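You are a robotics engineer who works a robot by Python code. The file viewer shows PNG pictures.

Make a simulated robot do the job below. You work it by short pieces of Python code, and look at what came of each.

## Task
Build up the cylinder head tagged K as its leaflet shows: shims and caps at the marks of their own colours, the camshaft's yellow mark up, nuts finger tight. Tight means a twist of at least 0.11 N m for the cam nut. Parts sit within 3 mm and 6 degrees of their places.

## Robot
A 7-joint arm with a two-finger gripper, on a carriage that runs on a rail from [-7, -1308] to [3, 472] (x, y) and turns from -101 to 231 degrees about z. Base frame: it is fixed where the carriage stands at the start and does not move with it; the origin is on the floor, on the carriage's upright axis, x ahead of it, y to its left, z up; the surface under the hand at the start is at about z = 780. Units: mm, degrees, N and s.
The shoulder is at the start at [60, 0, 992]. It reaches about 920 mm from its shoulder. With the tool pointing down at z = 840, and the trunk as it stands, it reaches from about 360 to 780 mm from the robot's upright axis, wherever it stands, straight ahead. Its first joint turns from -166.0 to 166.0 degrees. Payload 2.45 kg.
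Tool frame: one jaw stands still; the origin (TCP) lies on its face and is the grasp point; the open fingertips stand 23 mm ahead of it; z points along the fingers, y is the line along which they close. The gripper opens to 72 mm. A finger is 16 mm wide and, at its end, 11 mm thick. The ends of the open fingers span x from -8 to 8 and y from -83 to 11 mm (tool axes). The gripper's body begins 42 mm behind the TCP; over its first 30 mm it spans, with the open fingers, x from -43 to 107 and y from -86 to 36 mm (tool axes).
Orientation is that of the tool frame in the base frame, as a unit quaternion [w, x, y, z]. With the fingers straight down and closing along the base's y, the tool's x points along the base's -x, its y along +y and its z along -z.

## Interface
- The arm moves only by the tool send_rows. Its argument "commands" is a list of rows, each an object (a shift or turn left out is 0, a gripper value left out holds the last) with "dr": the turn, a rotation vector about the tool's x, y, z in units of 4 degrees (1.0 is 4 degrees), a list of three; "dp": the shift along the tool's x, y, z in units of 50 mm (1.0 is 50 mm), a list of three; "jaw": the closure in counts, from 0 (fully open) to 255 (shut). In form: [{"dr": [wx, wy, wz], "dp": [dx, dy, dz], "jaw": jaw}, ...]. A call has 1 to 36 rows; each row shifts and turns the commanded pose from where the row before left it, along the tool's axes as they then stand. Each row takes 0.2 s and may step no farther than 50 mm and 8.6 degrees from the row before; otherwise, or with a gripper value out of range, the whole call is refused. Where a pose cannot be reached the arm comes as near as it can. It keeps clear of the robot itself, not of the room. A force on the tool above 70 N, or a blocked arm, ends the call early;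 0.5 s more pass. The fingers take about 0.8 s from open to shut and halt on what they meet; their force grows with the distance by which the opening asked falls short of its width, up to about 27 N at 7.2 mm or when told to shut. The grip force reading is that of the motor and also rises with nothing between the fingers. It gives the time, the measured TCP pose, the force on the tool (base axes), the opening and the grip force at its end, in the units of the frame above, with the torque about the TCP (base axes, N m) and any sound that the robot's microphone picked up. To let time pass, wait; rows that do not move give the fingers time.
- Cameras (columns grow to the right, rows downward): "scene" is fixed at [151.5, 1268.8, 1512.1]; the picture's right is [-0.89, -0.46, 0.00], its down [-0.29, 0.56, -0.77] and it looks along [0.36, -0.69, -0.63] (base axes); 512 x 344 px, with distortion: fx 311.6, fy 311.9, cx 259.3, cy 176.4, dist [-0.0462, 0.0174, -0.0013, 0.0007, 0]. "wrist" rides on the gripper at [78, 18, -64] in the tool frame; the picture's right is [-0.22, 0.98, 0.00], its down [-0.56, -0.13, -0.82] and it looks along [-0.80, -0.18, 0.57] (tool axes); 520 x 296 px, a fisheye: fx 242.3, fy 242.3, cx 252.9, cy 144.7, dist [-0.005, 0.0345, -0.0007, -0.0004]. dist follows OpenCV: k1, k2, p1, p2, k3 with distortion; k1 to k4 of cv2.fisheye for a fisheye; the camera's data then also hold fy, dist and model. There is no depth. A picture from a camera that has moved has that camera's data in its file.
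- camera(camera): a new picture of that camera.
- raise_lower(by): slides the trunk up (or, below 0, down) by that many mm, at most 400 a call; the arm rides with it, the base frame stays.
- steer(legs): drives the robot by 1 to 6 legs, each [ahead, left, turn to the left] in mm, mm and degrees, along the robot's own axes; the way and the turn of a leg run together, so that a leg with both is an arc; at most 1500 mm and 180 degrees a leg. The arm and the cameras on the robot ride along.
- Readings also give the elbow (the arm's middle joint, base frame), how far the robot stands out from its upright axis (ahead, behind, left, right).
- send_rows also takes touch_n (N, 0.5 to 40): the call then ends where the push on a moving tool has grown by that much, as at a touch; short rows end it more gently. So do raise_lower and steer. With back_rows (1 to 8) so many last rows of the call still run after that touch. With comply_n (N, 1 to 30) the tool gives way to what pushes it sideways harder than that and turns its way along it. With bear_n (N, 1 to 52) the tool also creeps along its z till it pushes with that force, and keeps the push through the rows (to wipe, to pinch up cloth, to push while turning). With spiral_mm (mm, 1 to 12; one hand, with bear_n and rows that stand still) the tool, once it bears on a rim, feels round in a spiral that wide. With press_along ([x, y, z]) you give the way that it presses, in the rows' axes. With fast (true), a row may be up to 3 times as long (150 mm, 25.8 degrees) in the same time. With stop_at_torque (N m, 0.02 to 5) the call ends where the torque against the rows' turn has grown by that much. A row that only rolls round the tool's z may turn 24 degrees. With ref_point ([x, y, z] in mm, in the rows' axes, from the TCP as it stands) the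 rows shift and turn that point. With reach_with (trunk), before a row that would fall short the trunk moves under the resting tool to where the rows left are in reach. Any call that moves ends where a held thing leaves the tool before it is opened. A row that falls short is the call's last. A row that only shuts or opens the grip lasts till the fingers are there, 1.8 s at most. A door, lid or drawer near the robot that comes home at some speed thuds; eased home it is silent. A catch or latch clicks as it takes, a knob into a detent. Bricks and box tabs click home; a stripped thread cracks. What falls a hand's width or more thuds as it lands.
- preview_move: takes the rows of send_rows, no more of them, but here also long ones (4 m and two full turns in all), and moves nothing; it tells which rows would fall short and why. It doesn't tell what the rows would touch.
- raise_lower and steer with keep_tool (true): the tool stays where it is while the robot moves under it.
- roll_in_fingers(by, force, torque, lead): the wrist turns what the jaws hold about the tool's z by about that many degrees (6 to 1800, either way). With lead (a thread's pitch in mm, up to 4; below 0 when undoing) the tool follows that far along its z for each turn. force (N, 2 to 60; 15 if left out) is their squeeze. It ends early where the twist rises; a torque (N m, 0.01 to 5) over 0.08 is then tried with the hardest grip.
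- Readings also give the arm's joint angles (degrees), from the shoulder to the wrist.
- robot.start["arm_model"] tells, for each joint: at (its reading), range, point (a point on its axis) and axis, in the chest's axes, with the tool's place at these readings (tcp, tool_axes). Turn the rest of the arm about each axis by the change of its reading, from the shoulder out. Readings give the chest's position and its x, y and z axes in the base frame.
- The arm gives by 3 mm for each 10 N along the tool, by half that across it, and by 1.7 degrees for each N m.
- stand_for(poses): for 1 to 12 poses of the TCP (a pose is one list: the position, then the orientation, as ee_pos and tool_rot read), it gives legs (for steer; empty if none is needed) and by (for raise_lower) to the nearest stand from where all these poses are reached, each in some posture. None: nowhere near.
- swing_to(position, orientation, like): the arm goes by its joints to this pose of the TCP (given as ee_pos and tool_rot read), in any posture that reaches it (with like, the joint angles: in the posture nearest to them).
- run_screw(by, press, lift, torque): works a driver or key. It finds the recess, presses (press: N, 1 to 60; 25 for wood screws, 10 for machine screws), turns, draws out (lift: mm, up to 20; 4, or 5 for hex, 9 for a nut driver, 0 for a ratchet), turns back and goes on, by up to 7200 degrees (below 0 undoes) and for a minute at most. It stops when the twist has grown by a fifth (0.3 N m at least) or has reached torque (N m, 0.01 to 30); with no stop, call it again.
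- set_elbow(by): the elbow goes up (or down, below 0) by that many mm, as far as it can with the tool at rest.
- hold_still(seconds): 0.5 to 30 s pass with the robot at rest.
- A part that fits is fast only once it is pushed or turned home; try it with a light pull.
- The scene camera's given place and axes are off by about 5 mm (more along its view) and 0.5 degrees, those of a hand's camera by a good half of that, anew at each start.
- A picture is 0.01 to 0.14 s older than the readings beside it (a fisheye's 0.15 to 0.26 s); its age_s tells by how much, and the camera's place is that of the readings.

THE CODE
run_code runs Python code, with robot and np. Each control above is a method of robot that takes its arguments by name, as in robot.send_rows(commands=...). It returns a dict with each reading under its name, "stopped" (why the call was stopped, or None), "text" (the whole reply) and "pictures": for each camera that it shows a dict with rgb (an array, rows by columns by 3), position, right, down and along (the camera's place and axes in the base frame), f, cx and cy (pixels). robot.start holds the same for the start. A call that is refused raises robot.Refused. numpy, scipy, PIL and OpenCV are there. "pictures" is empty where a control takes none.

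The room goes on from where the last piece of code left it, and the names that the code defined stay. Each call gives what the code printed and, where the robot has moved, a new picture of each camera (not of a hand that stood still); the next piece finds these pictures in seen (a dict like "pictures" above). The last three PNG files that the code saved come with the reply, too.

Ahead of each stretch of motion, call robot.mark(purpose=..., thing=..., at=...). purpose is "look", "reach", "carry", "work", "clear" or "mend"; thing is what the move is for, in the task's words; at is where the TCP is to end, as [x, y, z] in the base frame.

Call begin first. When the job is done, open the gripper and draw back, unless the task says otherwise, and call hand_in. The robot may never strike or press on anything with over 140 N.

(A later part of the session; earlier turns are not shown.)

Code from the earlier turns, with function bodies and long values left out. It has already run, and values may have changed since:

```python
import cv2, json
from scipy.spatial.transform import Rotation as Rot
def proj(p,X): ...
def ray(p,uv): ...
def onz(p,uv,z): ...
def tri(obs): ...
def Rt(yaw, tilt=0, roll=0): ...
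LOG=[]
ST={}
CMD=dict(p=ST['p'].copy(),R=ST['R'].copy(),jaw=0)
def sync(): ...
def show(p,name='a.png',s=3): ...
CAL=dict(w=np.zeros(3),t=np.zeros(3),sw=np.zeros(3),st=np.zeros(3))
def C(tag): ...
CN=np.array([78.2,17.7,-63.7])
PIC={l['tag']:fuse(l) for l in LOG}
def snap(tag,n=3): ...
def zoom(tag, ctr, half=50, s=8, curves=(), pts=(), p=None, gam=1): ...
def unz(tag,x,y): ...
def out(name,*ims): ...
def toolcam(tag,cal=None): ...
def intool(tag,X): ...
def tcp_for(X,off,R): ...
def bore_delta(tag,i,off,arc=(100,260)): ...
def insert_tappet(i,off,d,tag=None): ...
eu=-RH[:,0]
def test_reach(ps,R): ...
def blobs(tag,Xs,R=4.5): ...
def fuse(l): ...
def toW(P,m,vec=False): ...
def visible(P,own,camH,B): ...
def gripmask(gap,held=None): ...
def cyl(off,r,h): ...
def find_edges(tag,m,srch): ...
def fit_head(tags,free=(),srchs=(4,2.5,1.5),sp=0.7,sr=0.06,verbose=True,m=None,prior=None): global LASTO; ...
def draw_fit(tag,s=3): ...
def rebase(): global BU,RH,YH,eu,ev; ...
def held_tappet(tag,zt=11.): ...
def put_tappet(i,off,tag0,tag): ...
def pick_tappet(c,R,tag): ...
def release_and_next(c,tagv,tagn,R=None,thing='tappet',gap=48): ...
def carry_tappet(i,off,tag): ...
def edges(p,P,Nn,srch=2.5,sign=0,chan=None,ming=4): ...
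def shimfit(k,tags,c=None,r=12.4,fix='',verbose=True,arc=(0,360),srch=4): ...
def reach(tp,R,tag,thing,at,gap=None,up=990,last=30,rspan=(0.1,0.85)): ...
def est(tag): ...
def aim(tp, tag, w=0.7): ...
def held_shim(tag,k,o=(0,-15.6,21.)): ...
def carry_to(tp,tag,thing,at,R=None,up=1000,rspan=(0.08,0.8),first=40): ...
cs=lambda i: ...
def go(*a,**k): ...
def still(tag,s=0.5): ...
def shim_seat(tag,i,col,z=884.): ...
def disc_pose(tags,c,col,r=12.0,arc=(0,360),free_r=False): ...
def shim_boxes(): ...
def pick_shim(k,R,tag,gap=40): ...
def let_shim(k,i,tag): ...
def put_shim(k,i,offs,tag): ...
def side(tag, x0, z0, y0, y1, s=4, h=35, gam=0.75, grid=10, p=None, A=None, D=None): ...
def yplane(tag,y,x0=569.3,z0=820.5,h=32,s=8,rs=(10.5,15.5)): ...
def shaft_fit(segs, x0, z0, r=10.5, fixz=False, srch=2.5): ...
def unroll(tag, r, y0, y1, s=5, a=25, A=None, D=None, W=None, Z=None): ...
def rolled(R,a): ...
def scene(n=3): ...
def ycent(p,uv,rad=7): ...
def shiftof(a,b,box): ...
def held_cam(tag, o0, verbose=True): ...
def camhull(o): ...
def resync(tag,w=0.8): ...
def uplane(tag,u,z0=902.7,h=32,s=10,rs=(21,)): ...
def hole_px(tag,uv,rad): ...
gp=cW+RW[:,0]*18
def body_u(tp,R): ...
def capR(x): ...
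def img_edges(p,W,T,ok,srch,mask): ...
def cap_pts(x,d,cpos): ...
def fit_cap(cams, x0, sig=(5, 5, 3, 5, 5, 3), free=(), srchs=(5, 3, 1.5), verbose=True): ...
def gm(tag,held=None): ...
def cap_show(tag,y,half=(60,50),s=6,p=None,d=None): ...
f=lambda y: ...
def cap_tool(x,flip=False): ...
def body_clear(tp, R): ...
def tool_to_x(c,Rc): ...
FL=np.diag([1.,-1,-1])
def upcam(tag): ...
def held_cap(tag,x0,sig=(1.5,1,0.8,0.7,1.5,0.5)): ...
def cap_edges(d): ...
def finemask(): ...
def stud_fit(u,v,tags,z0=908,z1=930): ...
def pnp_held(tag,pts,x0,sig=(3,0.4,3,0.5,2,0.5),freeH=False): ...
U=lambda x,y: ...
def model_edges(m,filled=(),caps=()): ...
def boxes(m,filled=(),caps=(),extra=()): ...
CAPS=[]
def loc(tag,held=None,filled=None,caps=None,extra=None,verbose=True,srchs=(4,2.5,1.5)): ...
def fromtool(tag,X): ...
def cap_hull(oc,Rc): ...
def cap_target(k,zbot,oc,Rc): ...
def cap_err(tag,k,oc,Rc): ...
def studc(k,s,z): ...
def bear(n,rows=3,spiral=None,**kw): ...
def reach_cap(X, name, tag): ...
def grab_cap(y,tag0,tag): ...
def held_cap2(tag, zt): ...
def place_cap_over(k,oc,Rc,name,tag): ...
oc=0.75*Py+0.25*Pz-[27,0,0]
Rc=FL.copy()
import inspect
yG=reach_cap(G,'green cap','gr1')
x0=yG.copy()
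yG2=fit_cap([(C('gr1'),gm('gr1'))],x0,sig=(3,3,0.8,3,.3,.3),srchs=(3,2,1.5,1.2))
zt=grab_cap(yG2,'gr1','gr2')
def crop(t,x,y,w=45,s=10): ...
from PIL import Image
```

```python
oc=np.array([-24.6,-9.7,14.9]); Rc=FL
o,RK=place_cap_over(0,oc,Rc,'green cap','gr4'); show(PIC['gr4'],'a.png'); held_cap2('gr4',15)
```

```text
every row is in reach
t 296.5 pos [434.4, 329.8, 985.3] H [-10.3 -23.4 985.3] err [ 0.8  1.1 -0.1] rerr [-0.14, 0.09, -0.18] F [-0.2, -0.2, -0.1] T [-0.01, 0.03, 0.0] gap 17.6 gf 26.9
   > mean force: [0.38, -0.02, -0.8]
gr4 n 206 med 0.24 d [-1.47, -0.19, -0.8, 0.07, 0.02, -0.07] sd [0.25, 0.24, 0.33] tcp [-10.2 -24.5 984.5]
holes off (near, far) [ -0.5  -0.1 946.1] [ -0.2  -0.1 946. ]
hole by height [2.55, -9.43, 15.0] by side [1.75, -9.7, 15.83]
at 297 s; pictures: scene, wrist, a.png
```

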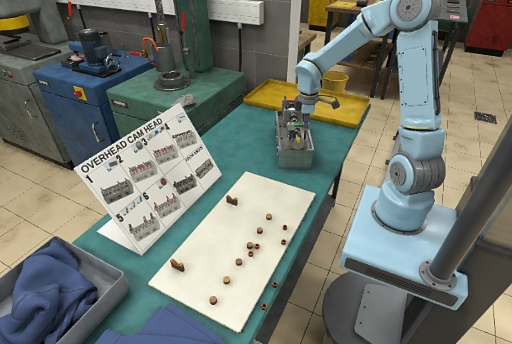

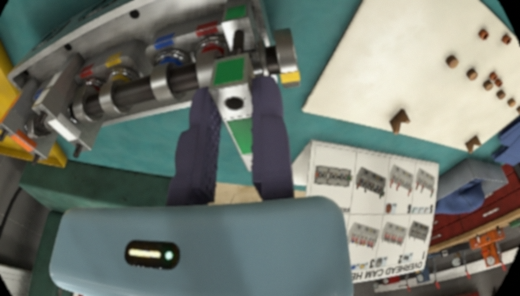

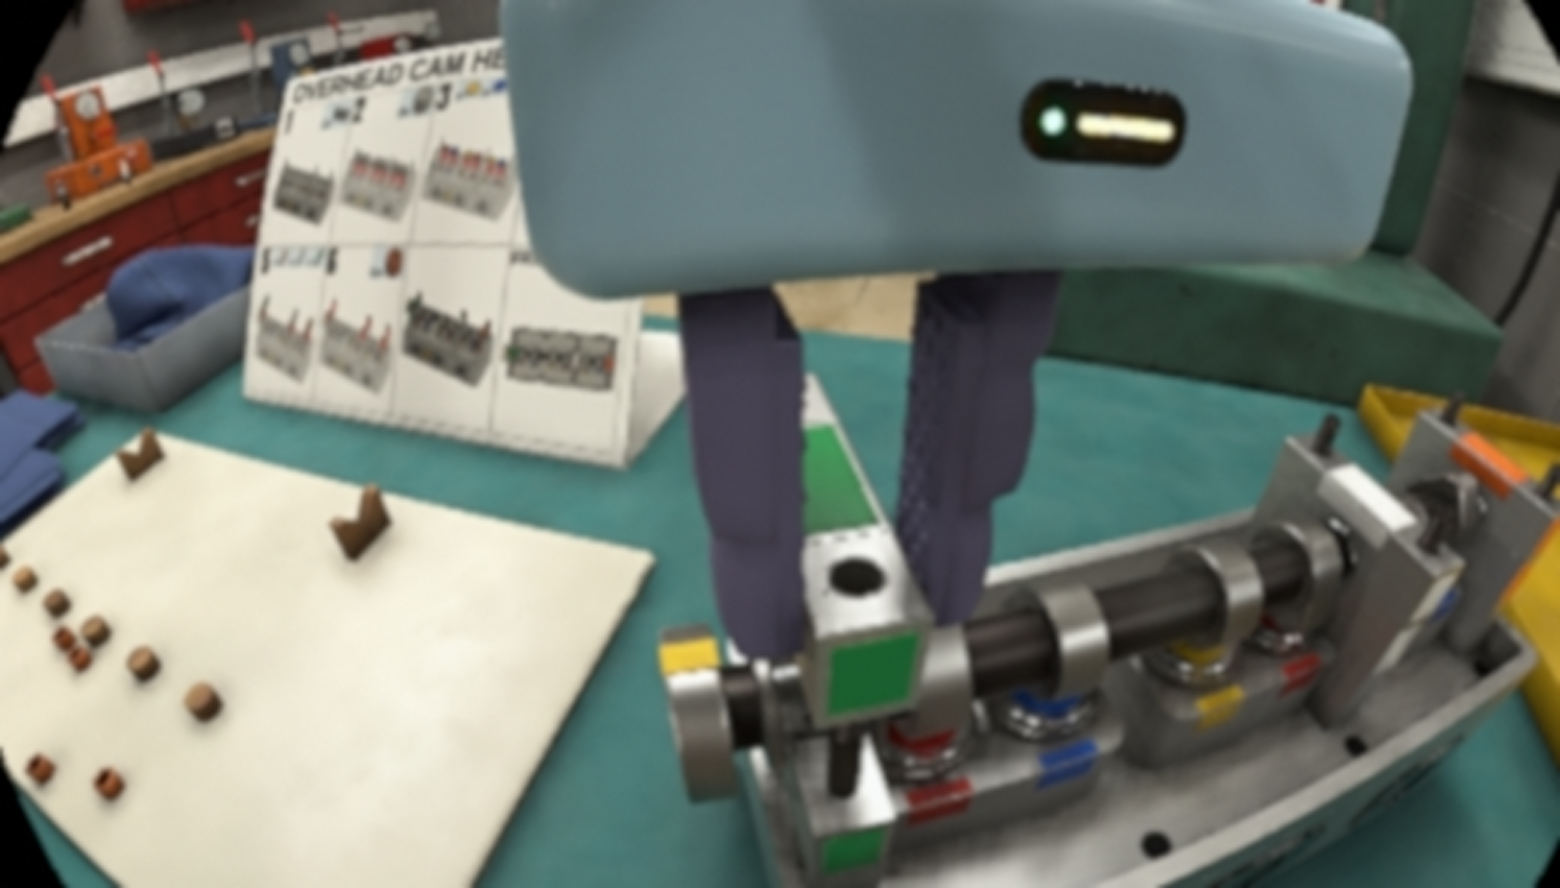

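```python
p=CMD['p']+0.3*eu
robot.mark(purpose='carry',thing='green cap',at=(p-[0,0,43.5]).tolist())
r=go([p-[0,0,4],p-[0,0,46]],None,step=6,blend=2,touch_n=3.5,bias=0)
print(ST['p'],r['stopped'])
```

```text
t 299.4 pos [434.5, 327.7, 943.7] H [ -8.4 -24.3 943.7] err [ 0.5 -1.1 -0. ] rerr [-0.03, 0.11, -0.18] F [0.6, 0.4, -1.0] T [-0.02, 0.02, 0.01] gap 17.6 gf 26.7
   > stopped in row 11: the force on the tool changed by as much as was asked; the commanded pose now lies on the row's line, as far along as the tool got
[434.5 327.7 943.7] stopped in row 11: the force on the tool changed by as much as was asked; the commanded pose now lies on the row's line, as far along as the tool got
at 299 s; pictures: scene, wrist
```

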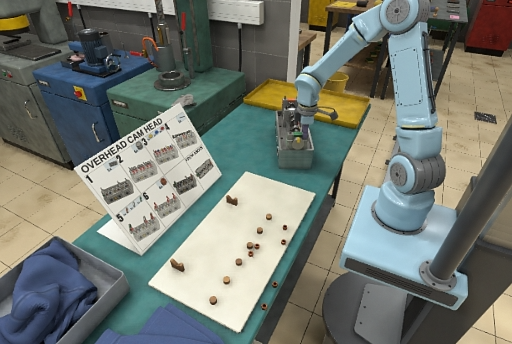

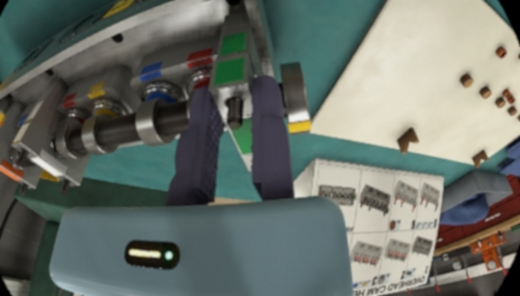

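```python
robot.mark(purpose='work',thing='green cap',at=(ST['p']-[0,0,1]).tolist())
r=bear(8,rows=4); sync(); snap('gr5')
show(PIC['gr5'],'a.png')
loc('gr5',cap_hull(oc,Rc)); cap_err('gr5',0,oc,Rc)
```

```text
t 300.3 pos [434.7, 327.5, 942.7] H [ -8.1 -24.2 942.7] err [ 0.7 -1.3 -1. ] rerr [-0.0, -0.0, -0.07] F [-0.9, 0.3, 8.2] T [-0.01, 0.08, 0.06] gap 17.6 gf 26.7
   > mean force: [-0.88, 0.84, 6.0]
gr5 n 191 med 0.22 d [-1.83, 0.45, -0.42, 0.03, 0.04, -0.04] sd [0.22, 0.21, 0.29] tcp [ -9.3 -25.6 942.1]
holes off (near, far) [  0.4  -1.1 903.7] [  0.6  -1.1 903.6]
at 300 s; pictures: scene, wrist, a.png
```

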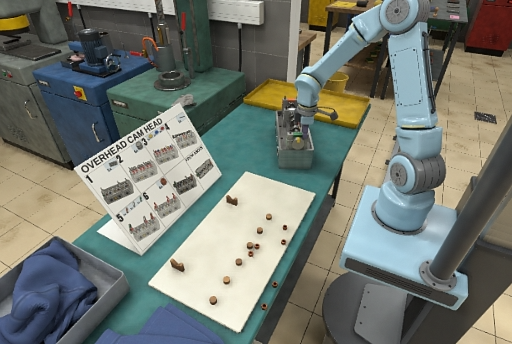

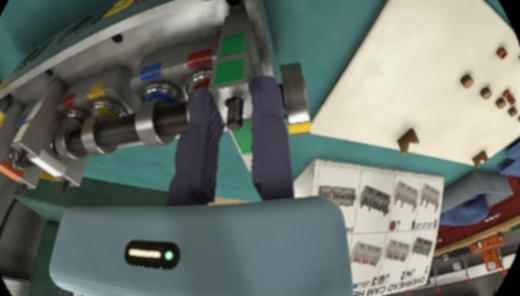

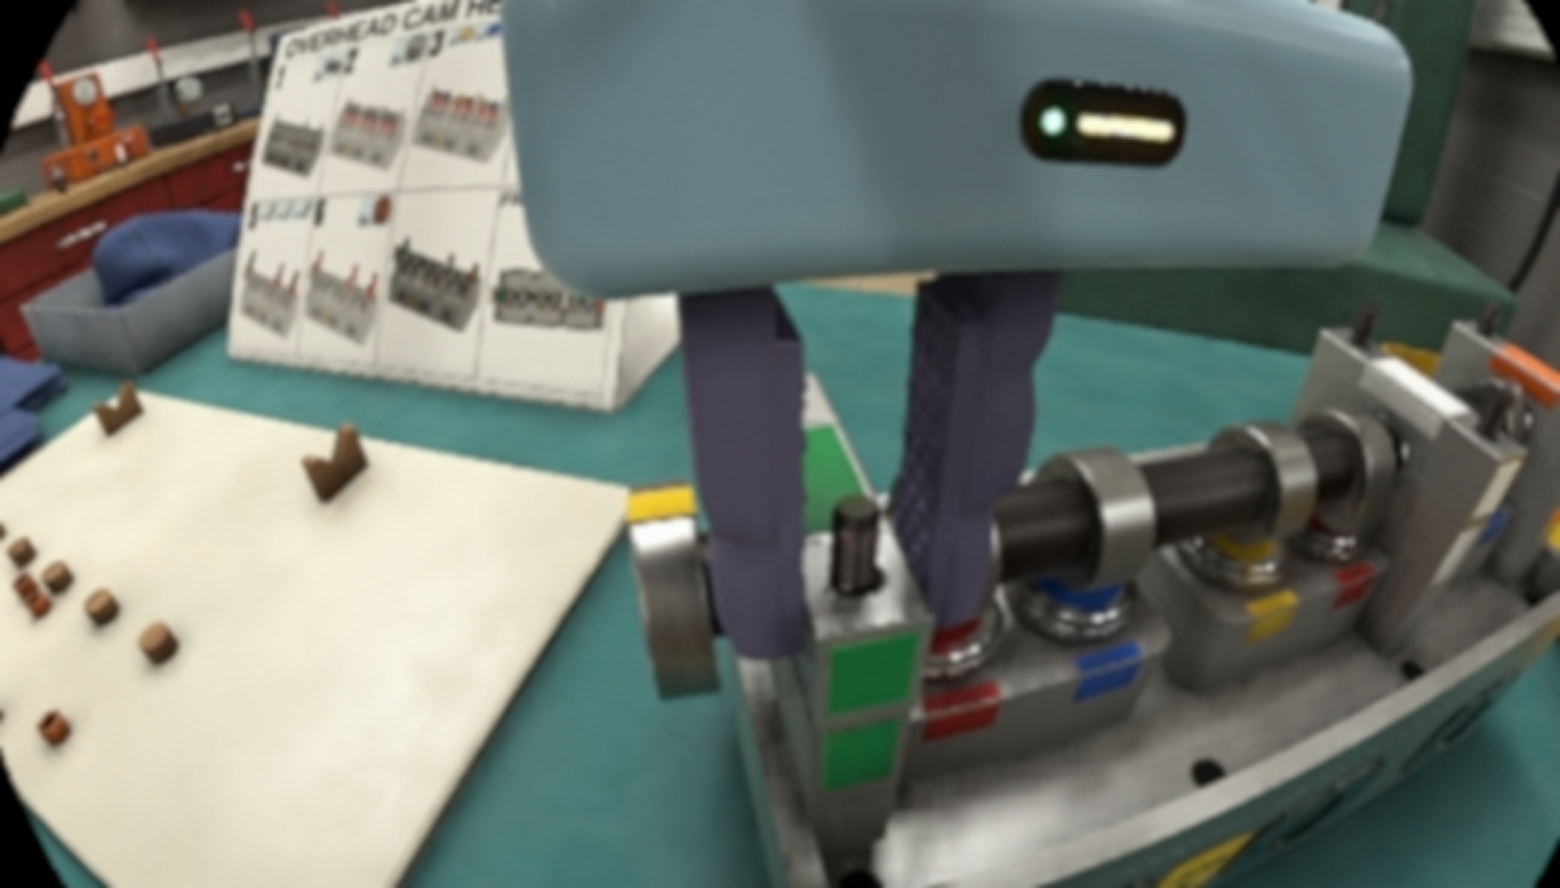

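```python
CAPS.append(0)
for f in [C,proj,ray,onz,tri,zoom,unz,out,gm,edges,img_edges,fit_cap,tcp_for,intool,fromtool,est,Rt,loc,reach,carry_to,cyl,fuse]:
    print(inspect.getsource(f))
print(list(PIC.keys()))
NUT0=np.array([[366,657,794],[347,711,794],[407,762,794],[411,793,794],[313,843,784],[311,911,784]],float)+[-1,5,0]
for i,n in enumerate(NUT0):
    L=[]
    for t in PIC:
        try: p=C(t)
        except Exception as e: continue
        d=n-p['position']; 
        if d@p['along']<0.35*np.linalg.norm(d): continue
        uv=np.array(proj(p,n)).ravel()
        if 8<uv[0]<512 and 8<uv[1]<200: L.append((round(np.linalg.norm(d)),t,uv.round().tolist()))
    print(i,sorted(L)[:9])
```

```text
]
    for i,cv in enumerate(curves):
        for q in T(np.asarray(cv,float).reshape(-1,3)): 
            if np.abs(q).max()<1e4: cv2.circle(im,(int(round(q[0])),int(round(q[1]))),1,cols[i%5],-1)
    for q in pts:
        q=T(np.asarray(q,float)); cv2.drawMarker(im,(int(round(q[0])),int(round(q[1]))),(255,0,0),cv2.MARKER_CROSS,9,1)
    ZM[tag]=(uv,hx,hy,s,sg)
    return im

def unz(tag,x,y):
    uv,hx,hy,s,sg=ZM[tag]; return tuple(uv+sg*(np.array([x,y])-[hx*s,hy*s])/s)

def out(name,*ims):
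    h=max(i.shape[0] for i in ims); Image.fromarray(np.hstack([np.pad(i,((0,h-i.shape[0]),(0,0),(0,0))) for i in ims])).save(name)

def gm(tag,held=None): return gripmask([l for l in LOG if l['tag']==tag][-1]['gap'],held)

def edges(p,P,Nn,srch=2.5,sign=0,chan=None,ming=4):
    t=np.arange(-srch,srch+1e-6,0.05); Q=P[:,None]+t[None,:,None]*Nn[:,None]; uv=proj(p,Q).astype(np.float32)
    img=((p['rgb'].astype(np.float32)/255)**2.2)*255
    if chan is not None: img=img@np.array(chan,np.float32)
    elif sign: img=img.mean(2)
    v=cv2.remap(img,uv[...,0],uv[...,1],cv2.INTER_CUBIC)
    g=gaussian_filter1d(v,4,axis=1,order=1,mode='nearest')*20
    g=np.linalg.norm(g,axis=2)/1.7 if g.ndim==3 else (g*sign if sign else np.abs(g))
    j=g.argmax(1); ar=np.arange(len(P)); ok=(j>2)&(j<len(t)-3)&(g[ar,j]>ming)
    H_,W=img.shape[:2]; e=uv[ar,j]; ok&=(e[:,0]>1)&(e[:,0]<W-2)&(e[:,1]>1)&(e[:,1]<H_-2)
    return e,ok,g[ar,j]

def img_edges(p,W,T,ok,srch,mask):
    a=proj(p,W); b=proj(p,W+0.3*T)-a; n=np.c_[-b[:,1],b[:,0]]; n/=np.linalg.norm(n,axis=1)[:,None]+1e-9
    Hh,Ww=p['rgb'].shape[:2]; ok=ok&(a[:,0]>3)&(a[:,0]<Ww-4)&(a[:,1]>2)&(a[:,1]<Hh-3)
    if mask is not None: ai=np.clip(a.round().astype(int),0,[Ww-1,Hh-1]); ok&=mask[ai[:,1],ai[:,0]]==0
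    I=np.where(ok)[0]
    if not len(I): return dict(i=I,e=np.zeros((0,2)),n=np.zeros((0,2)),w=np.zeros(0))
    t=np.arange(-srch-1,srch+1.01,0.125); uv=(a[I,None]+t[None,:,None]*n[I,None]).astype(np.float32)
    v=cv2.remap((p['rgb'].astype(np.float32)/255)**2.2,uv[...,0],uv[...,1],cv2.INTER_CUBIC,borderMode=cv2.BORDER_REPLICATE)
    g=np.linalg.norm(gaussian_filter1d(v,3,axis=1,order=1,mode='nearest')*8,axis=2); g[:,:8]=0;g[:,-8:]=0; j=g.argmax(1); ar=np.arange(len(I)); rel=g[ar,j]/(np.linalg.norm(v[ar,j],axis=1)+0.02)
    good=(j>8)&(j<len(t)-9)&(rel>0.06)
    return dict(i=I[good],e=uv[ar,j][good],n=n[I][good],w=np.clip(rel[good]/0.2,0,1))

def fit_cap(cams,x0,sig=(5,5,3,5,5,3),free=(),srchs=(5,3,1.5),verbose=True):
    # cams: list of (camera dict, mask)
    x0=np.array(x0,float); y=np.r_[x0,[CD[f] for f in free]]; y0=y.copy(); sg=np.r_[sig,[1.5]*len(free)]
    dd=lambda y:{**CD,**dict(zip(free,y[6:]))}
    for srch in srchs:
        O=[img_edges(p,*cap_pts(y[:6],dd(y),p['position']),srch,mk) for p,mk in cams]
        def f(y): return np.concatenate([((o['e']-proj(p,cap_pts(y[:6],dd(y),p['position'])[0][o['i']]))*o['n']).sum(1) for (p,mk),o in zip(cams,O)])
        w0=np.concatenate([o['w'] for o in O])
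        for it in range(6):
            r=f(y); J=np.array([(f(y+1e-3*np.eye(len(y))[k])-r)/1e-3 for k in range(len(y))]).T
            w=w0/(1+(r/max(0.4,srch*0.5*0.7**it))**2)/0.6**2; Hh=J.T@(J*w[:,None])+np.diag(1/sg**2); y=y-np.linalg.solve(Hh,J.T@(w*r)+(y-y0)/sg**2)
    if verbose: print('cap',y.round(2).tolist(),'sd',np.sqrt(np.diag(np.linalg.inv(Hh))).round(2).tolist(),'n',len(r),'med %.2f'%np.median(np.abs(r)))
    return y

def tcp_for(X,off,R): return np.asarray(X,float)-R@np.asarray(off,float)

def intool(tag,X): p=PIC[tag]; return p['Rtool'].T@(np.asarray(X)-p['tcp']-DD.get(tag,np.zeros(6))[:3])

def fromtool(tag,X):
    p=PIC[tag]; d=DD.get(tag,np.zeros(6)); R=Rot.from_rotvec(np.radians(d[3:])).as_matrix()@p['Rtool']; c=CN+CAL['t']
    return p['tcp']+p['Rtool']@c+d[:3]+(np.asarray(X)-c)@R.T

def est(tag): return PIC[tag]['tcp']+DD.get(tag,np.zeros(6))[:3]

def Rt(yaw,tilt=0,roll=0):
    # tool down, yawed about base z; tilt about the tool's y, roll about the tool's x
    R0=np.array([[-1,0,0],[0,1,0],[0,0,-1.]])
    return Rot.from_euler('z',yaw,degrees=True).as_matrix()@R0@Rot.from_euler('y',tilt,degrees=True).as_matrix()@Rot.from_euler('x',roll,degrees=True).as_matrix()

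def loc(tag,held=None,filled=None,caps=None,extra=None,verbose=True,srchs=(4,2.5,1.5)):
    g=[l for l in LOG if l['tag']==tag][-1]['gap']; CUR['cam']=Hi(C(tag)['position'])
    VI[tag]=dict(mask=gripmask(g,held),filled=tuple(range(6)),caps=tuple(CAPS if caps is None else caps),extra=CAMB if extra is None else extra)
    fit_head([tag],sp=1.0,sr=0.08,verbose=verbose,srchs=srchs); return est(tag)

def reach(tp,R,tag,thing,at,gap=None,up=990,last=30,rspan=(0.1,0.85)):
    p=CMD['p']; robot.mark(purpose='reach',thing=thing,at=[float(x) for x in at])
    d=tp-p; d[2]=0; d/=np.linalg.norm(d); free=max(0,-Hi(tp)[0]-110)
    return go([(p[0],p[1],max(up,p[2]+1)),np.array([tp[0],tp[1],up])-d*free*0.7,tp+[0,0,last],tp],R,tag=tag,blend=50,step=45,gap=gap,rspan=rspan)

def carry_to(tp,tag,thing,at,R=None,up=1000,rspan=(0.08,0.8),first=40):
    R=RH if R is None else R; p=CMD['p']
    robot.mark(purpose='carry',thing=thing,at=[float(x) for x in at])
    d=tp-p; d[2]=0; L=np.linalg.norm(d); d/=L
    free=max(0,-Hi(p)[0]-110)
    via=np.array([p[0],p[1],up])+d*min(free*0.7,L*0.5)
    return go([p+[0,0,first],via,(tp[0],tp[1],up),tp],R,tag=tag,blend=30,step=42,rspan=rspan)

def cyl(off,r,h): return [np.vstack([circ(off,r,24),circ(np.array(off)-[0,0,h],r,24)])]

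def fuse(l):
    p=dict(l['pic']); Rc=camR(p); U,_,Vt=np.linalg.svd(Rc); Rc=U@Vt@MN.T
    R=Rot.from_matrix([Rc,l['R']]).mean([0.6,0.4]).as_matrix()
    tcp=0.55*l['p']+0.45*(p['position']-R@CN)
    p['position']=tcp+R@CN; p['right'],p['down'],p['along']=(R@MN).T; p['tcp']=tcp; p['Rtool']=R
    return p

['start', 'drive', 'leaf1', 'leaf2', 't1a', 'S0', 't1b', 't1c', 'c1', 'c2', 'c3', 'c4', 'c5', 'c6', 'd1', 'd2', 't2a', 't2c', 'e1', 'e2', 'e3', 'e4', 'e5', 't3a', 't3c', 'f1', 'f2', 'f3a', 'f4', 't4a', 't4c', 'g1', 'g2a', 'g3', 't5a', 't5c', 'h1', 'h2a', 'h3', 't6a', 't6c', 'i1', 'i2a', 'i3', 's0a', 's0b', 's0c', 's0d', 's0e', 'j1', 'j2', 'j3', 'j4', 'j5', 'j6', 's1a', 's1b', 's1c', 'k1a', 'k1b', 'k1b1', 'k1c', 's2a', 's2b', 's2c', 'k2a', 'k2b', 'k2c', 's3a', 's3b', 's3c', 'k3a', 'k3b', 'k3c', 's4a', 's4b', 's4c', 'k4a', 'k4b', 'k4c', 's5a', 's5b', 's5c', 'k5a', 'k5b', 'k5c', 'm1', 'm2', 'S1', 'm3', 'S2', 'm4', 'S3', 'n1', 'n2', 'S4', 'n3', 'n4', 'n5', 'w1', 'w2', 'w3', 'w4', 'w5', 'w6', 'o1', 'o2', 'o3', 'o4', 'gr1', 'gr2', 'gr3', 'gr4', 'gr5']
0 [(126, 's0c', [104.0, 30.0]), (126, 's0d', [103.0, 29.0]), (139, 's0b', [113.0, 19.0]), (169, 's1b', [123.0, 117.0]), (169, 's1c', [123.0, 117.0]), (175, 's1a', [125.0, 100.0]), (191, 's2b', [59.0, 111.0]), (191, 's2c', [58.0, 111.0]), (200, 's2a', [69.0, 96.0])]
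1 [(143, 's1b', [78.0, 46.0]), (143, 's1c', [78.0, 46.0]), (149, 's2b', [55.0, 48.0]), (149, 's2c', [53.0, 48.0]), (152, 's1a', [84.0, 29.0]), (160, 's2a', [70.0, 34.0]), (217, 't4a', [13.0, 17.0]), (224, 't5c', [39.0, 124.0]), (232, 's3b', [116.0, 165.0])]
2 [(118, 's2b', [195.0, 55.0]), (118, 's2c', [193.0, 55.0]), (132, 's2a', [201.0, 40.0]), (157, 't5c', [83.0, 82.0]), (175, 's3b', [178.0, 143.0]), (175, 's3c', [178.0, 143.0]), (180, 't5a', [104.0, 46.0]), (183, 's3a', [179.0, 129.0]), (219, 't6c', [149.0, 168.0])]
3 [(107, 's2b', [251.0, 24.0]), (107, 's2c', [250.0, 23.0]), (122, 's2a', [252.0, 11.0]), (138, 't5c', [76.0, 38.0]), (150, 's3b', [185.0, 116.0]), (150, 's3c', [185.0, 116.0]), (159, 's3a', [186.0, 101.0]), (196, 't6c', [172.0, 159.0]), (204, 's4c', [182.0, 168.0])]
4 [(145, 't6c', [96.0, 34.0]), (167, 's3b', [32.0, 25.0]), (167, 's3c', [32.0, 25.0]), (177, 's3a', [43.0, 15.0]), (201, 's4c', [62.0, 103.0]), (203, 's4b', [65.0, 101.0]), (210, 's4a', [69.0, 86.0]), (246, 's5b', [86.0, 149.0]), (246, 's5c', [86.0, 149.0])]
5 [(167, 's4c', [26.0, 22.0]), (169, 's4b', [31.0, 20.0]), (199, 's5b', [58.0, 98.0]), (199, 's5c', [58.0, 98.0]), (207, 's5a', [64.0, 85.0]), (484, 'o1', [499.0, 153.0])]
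at 300 s; pictures: none, as the robot has not moved
```

```python
ims=[zoom(t,NUT0[i],24,10,[]) for t,i in [('s0c',0),('s1c',1),('s2c',2)]]
out('a.png',*ims)
ims=[zoom(t,NUT0[i],24,10,[]) for t,i in [('s2c',3),('t6c',4),('s4c',5)]]
out('b.png',*ims)
```

```text
at 300 s; pictures: a.png, b.png
```

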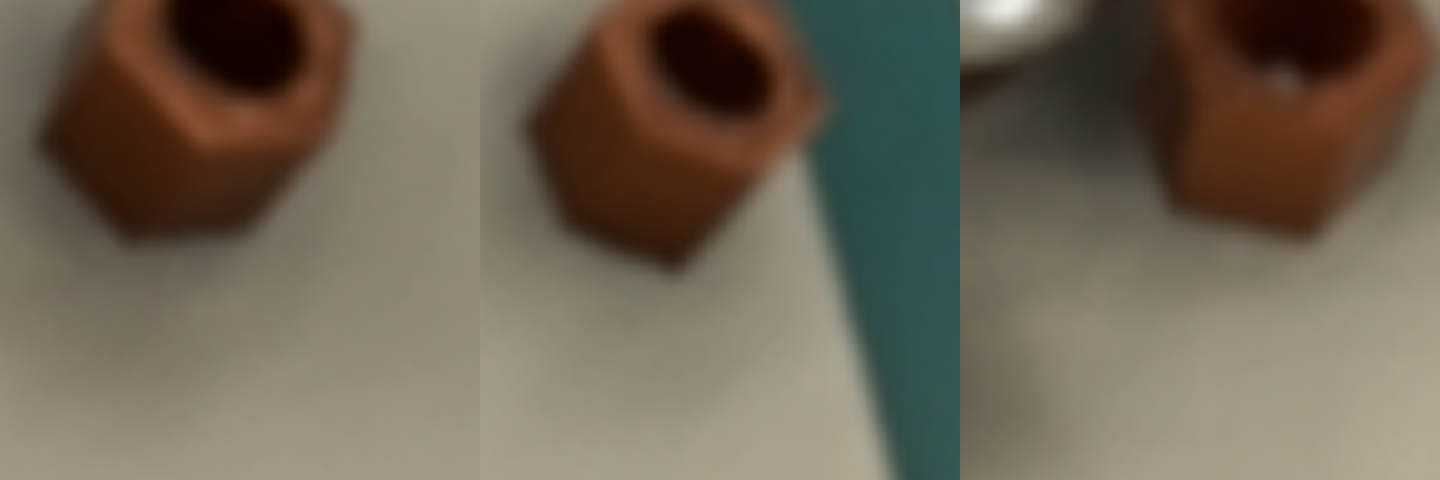

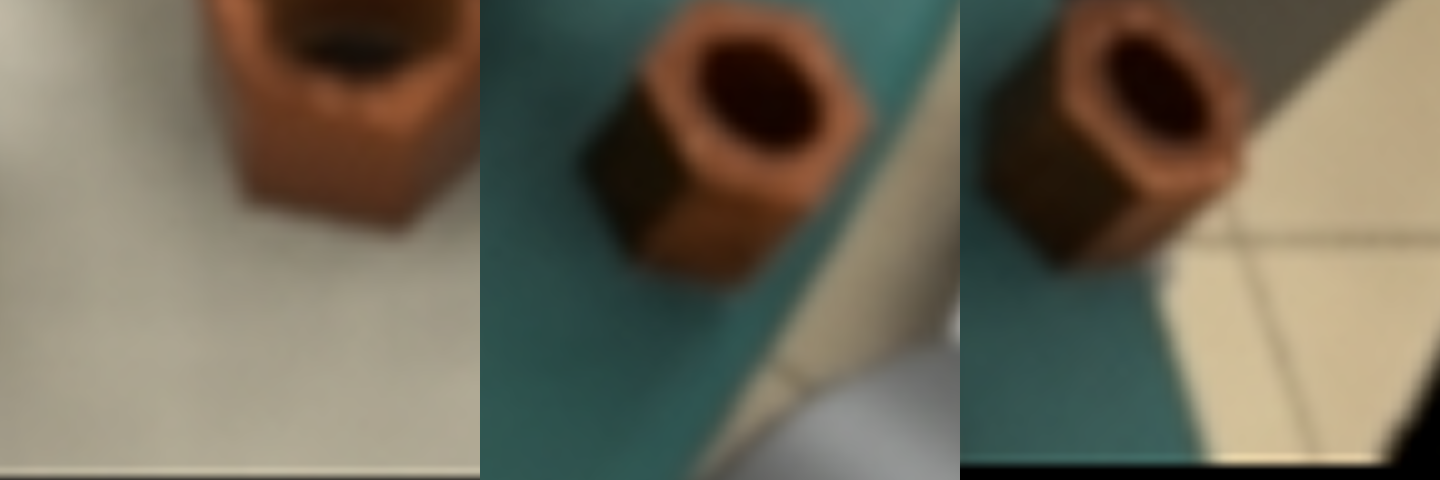

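```python
ND=dict(af=13.,h=13.,r=4.2)
def nut_pts(x,D,cam):
    # x: centre of top (3), angle of a flat's normal, tilts (2)
    R=Rot.from_euler('xy',x[4:6],degrees=True).as_matrix()@Rot.from_euler('z',x[3],degrees=True).as_matrix()
    c=R.T@(cam-x[:3]); rc=D['af']/2/np.cos(np.pi/6); W=[];T=[];ok=[]
    V=[rc*np.array([np.cos(np.radians(60*k-30)),np.sin(np.radians(60*k-30)),0]) for k in range(7)]
    N=[np.array([np.cos(np.radians(60*k)),np.sin(np.radians(60*k)),0]) for k in range(6)]
    vis=[c@n-D['af']/2 for n in N]; vis=np.array(vis)/np.linalg.norm(c)
    for k in range(6):
        t=(V[k+1]-V[k]); t/=np.linalg.norm(t)
        for s in (0.25,0.42,0.58,0.75):
            q=V[k]+(V[k+1]-V[k])*s
            W.append(q);T.append(t);ok.append(True)
            W.append(q-[0,0,D['h']]);T.append(t);ok.append(vis[k]>0.15)
        for s in (0.2,0.35,0.5,0.65,0.8):
            W.append(V[k]-[0,0,D['h']*s]);T.append([0,0,1]);ok.append((vis[k]>0)!=(vis[k-1]>0))
    for a in np.radians(np.arange(0,360,20)):
        W.append([D['r']*np.cos(a),D['r']*np.sin(a),0]);T.append([-np.sin(a),np.cos(a),0]);ok.append(True)
    return x[:3]+np.array(W)@R.T,np.array(T,float)@R.T,np.array(ok)
def fit_nut(cams,x0,sig=(5,5,3,20,.2,.2),free=(),srchs=(3,2,1.5,1.2),verbose=True,score=False):
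    x0=np.array(x0,float); y=np.r_[x0,[ND[f] for f in free]]; y0=y.copy(); sg=np.r_[sig,[2]*len(free)]
    dd=lambda y:{**ND,**dict(zip(free,y[6:]))}
    for srch in srchs:
        O=[img_edges(p,*nut_pts(y[:6],dd(y),p['position']),srch,mk) for p,mk in cams]
        def f(y): return np.concatenate([((o['e']-proj(p,nut_pts(y[:6],dd(y),p['position'])[0][o['i']]))*o['n']).sum(1) for (p,mk),o in zip(cams,O)])
        w0=np.concatenate([o['w'] for o in O])
        for it in range(5):
            r=f(y); J=np.array([(f(y+1e-3*np.eye(len(y))[k])-r)/1e-3 for k in range(len(y))]).T
            w=w0/(1+(r/max(0.4,srch*0.5*0.7**it))**2)/0.6**2; Hh=J.T@(J*w[:,None])+np.diag(1/sg**2); y=y-np.linalg.solve(Hh,J.T@(w*r)+(y-y0)/sg**2)
    sc=(w0/(1+(r/0.4)**2)).sum()
    if verbose: print('nut',y.round(2).tolist(),'sd',np.sqrt(np.diag(np.linalg.inv(Hh))).round(2).tolist(),'n',len(r),'med %.2f'%np.median(np.abs(r)),'score %.1f'%sc)
    return (y,sc) if score else y
def nut_show(tag,y,half=24,s=10,D=None,p=None):
    p=p or C(tag); W,T,ok=nut_pts(y[:6],D or ND,p['position']); return zoom(tag,y[:3]-[0,0,5],half,s,[W[ok]],p=p,gam=0.7)
hp={0:('s0c',235,35),1:('s1c',232,62),2:('s2c',338,22),3:('s2c',360,10),4:('t6c',278,92),5:('s4c',196,86)}
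NT={}
for i,(t,a,b) in hp.items():
    zoom(t,NUT0[i],24,10,[]); uv=unz(t,a,b); z=(788.5 if i<4 else 779)+14
    X=onz(C(t),uv,z); best=None
    for a0 in (0,15,30,45):
        y,sc=fit_nut([(C(t),None)],[*X,a0,0,0],sig=(5,5,1,20,.2,.2),free=('af','h','r'),verbose=False,score=True)
        if best is None or sc>best[1]: best=(y,sc)
    NT[i]=best[0]; print(i,best[0].round(2).tolist(),round(best[1],1))
sh=lambda i:nut_show(hp[i][0],NT[i],D=dict(zip(('af','h','r'),NT[i][6:])))
out('a.png',sh(0),sh(1),sh(2)); out('b.png',sh(3),sh(4),sh(5))
```

```text
0 [368.48, 655.9, 802.47, 36.6, -0.0, 0.03, 12.48, 12.57, 4.02] 41.7
1 [350.17, 711.12, 802.45, 12.91, -0.01, -0.0, 12.64, 12.17, 4.02] 44.5
2 [408.25, 759.71, 802.55, 18.02, 0.01, -0.0, 13.05, 14.14, 3.95] 30.0
3 [412.6, 789.67, 802.39, 13.45, 0.01, -0.0, 11.99, 9.94, 4.24] 35.5
4 [315.39, 846.46, 792.98, -2.13, -0.0, -0.01, 12.19, 13.29, 4.08] 42.6
5 [318.99, 912.05, 792.94, 29.96, -0.01, 0.01, 12.5, 11.98, 4.03] 35.2
at 300 s; pictures: a.png, b.png
```

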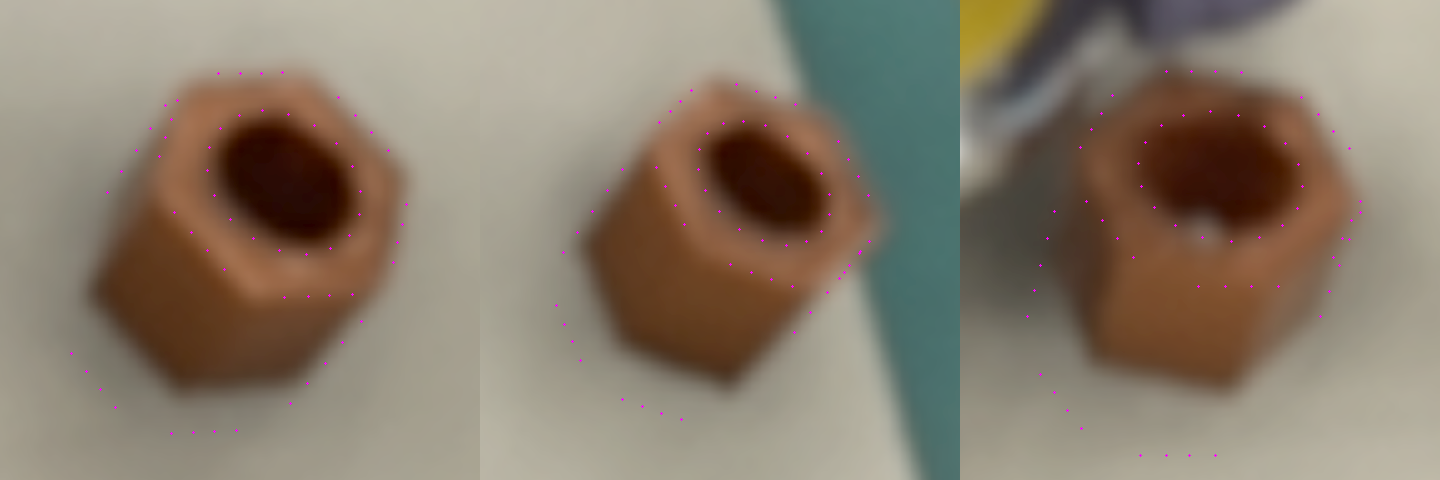

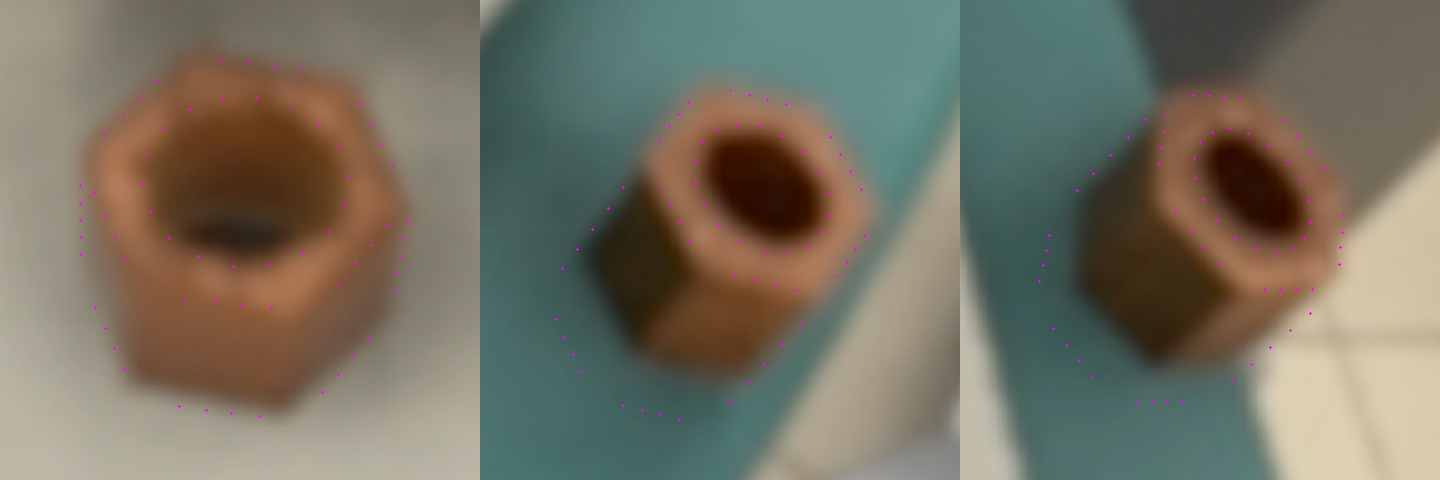

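```python
ND.update(af=12.8,h=10.,r=4.1)
views={0:['s0c','s1c','s2c','gr4','gr5'],1:['s1c','s2c','s3b','gr4'],2:['s2c','s3c','t6c','s4c'],3:['s2c','s3c','t6c','s4c'],4:['t6c','s3c','s4c','s5c'],5:['s4c','s5c','s5a']}
for i,(t,a,b) in hp.items():
    z=(788.5 if i<4 else 779)+10
    X=onz(C(t),proj(C(t),NT[i][:3]),z)
    y=fit_nut([(C(t),None)],[*X,NT[i][3],0,0],sig=(5,5,.3,20,.2,.2),free=('af','h','r'),verbose=False,srchs=(2,1.5,1.2)); print(i,t,y.round(2).tolist())
    NT[i]=y
    for t2 in views[i][1:]:
        y2=fit_nut([(C(t2),None)],y[:6],sig=(5,5,.1,20,.2,.2),verbose=False,srchs=(4,3,2,1.5,1.2)); print('     ',t2,y2[:4].round(1))
out('a.png',sh(0),sh(1),sh(2)); out('b.png',sh(3),sh(4),sh(5))
```

```text
0 s0c [366.04, 652.98, 798.5, 38.51, -0.01, 0.03, 12.93, 9.54, 4.19]
      s1c [365.6 654.  798.5  43.3]
      s2c [367.1 655.  798.5  39. ]
      gr4 [366.1 650.1 798.5  39.3]
      gr5 [366.  650.2 798.5  41.3]
1 s1c [346.96, 707.78, 798.5, 11.14, -0.01, -0.01, 13.23, 9.56, 4.18]
      s2c [348.7 708.2 798.5  11. ]
      s3b [348.5 710.8 798.5  18.6]
      gr4 [347.5 703.9 798.5  16. ]
2 s2c [410.01, 756.52, 798.5, 11.78, -0.01, -0.01, 13.17, 9.73, 4.18]
      s3c [411.9 759.3 798.5   1.8]
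      t6c [408.6 758.7 798.5   7. ]
      s4c [411.  749.2 798.5  -4.2]
3 s2c [414.38, 787.97, 798.5, 11.67, 0.02, -0.0, 12.58, 10.23, 4.45]
      s3c [414.8 785.8 798.5  -2.6]
      t6c [412.7 790.1 798.5  12.7]
      s4c [414.5 789.4 798.5   0.9]
4 t6c [315.06, 842.45, 789.0, -2.46, -0.0, 0.01, 12.63, 9.76, 4.26]
      s3c [316.6 841.1 789.   -2.3]
      s4c [316.5 842.2 789.   -2.5]
      s5c [315.5 843.2 789.   -7.2]
5 s4c [314.76, 909.26, 789.0, 34.37, -0.03, 0.02, 12.88, 9.39, 4.21]
      s5c [314.  910.  789.   37.2]
      s5a [314.2 910.2 789.   35.6]
at 300 s; pictures: a.png, b.png
```

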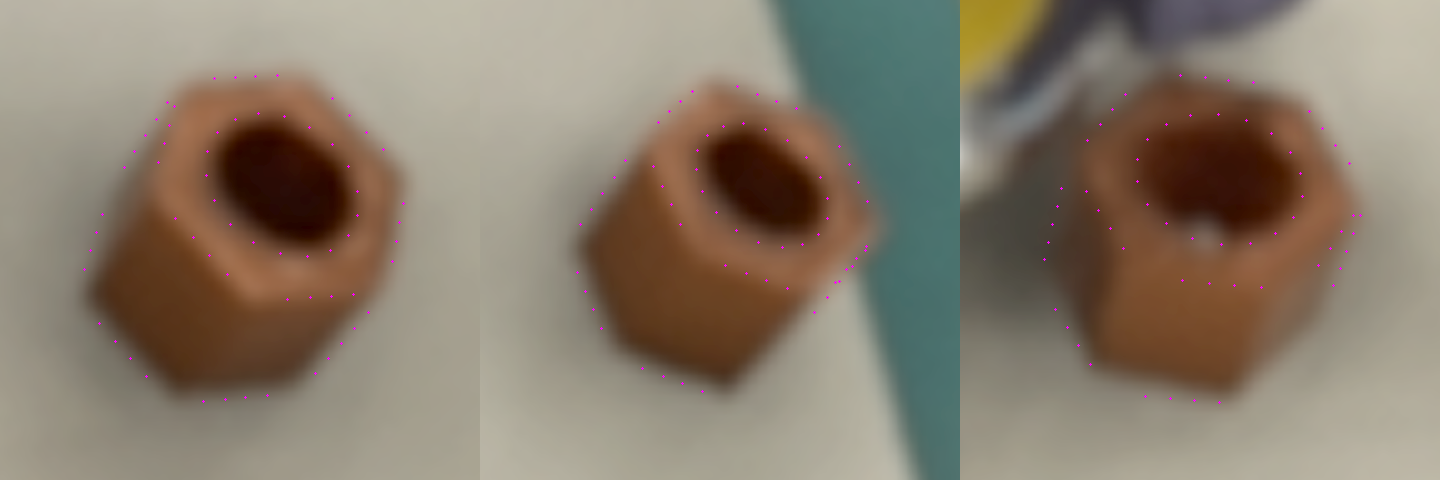

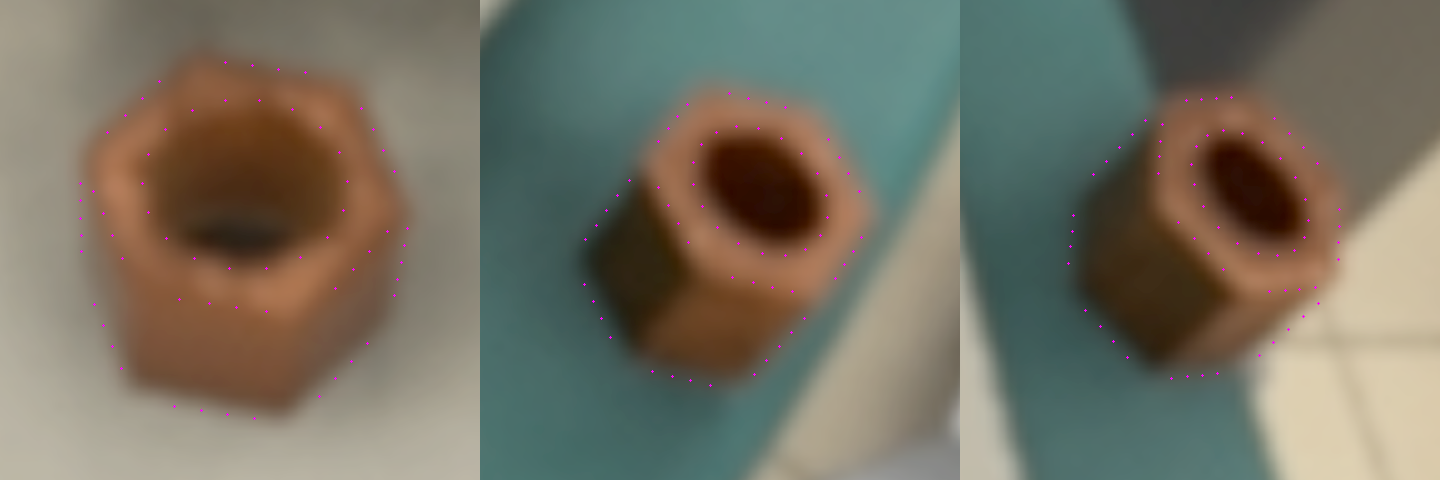

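```python
ND.update(af=13.,h=9.7,r=4.2)
NUT=np.array([[366.2,652.5,798.5,40,0,0],[348,707.5,798.5,12,0,0],[410.5,757,798.5,9,0,0],[414,788,798.5,11,0,0],[315.7,842.3,789,-2,0,0],[314.3,909.8,789,35,0,0]],float)
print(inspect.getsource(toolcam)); print(CAL,CN)
print([(l['tag'],l['gap']) for l in LOG][:14])
gp=lambda t:[l for l in LOG if l['tag']==t][-1]['gap']
def fl_(t):
    g=gp(t); zs=np.arange(-30,24,1.5)
    L=[np.array([[x,y,z] for z in zs]) for x,y in [(8,0),(8,-g),(-8,-g)]]+[np.array([[x,y,23] for x in np.arange(-8,8.1,2) for y in (0,-g)])]
    return zoom(t,[0,-g/2,5],(90,55),8,L,p=toolcam(t),gam=0.6)
out('a.png',fl_('leaf1')); out('b.png',fl_('gr1')); out('c.png',fl_('t4a'))
```

```text
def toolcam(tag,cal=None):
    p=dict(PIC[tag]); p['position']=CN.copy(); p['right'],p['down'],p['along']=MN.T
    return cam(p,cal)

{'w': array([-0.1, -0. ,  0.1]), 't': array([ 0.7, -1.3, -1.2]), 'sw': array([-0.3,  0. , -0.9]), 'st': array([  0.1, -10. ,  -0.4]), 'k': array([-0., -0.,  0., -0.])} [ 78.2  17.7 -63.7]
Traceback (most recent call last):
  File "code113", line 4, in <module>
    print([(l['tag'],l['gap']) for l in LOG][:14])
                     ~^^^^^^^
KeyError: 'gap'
at 300 s; pictures: none, as the robot has not moved
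```

```python
print([(l['tag'],l.get('gap')) for l in LOG])
gp=lambda t:[l for l in LOG if l['tag']==t][-1].get('gap')
def fl_(t,g=None):
    g=g or gp(t); zs=np.arange(-30,24,1.5)
    L=[np.array([[x,y,z] for z in zs]) for x,y in [(8,0),(8,-g),(-8,-g)]]+[np.array([[x,y,23] for x in np.arange(-8,8.1,2) for y in (0,-g)])]
    return zoom(t,[0,-g/2,5],(90,55),8,L,p=toolcam(t),gam=0.6)
out('a.png',fl_('leaf1',72)); out('b.png',fl_('gr1')); out('c.png',fl_('t4a'))
```

```text
[('start', None), ('drive', None), ('leaf1', None), ('leaf2', None), ('t1a', None), ('t1b', 50.2), ('t1c', 34.1), ('c1', 34.1), ('c2', 34.1), ('c3', 34.1), ('c4', 34.1), ('c5', 34.1), ('c6', 34.1), ('d1', 46.0), ('d2', 50.1), ('t2a', 50.1), ('t2c', 34.2), ('e1', 34.2), ('e2', 34.2), ('e3', 34.2), ('e4', 34.2), ('e5', 48.3), ('t3a', 48.3), ('t3c', 33.8), ('f1', 33.8), ('f2', 33.8), ('f3a', 33.8), ('f4', 48.1), ('t4a', 48.1), ('t4c', 34.1), ('g1', 34.1), ('g2a', 34.1), ('g3', 43.9), ('t5a', 43.9), ('t5c', 33.9), ('h1', 33.9), ('h2a', 33.9), ('h3', 46.0), ('t6a', 46.0), ('t6c', 34.2), ('i1', 34.2), ('i2a', 34.2), ('i3', 44.1), ('s0a', 40.7), ('s0b', 40.7), ('s0c', 40.7), ('s0d', 29.6), ('s0e', 29.6), ('j1', 29.6), ('j2', 29.6), ('j3', 29.6), ('j4', 29.6), ('j5', 29.6), ('j6', 39.5), ('s1a', 39.5), ('s1b', 39.5), ('s1c', 29.7), ('k1a', 29.7), ('k1b', 29.7), ('k1b1', 29.7), ('k1c', 39.6), ('s2a', 39.6), ('s2b', 39.6), ('s2c', 29.4), ('k2a', 29.4), ('k2b', 29.4), ('k2c', 40.6), ('s3a', 40.6), ('s3b', 40.6), ('s3c', 29.7), ('k3a', 29.7), ('k3b', 29.7), ('k3c', 39.5), ('s4a', 39.5), ('s4b', 39.5), ('s4c', 29.7), ('k4a', 29.7), ('k4b', 29.7), ('k4c', 39.7), ('s5a', 39.7), ('s5b', 39.7), ('s5c', 29.5), ('k5a', 29.5), ('k5b', 29.5), ('k5c', 39.6), ('m1', 51.6), ('m2', 45.5), ('m3', 32.2), ('m4', 32.2), ('n1', 32.2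), ('n2', 32.2), ('n3', 32.2), ('n4', 42.4), ('n5', 35.7), ('w1', 31.7), ('w2', 31.7), ('w3', 17.7), ('w4', 17.7), ('w5', 17.7), ('w6', 17.7), ('o1', 30.3), ('o2', 17.6), ('o3', 17.6), ('o4', 17.6), ('gr1', 30.8), ('gr2', 17.6), ('gr3', 17.6), ('gr4', 17.6), ('gr5', 17.6)]
at 300 s; pictures: a.png, b.png, c.png
```

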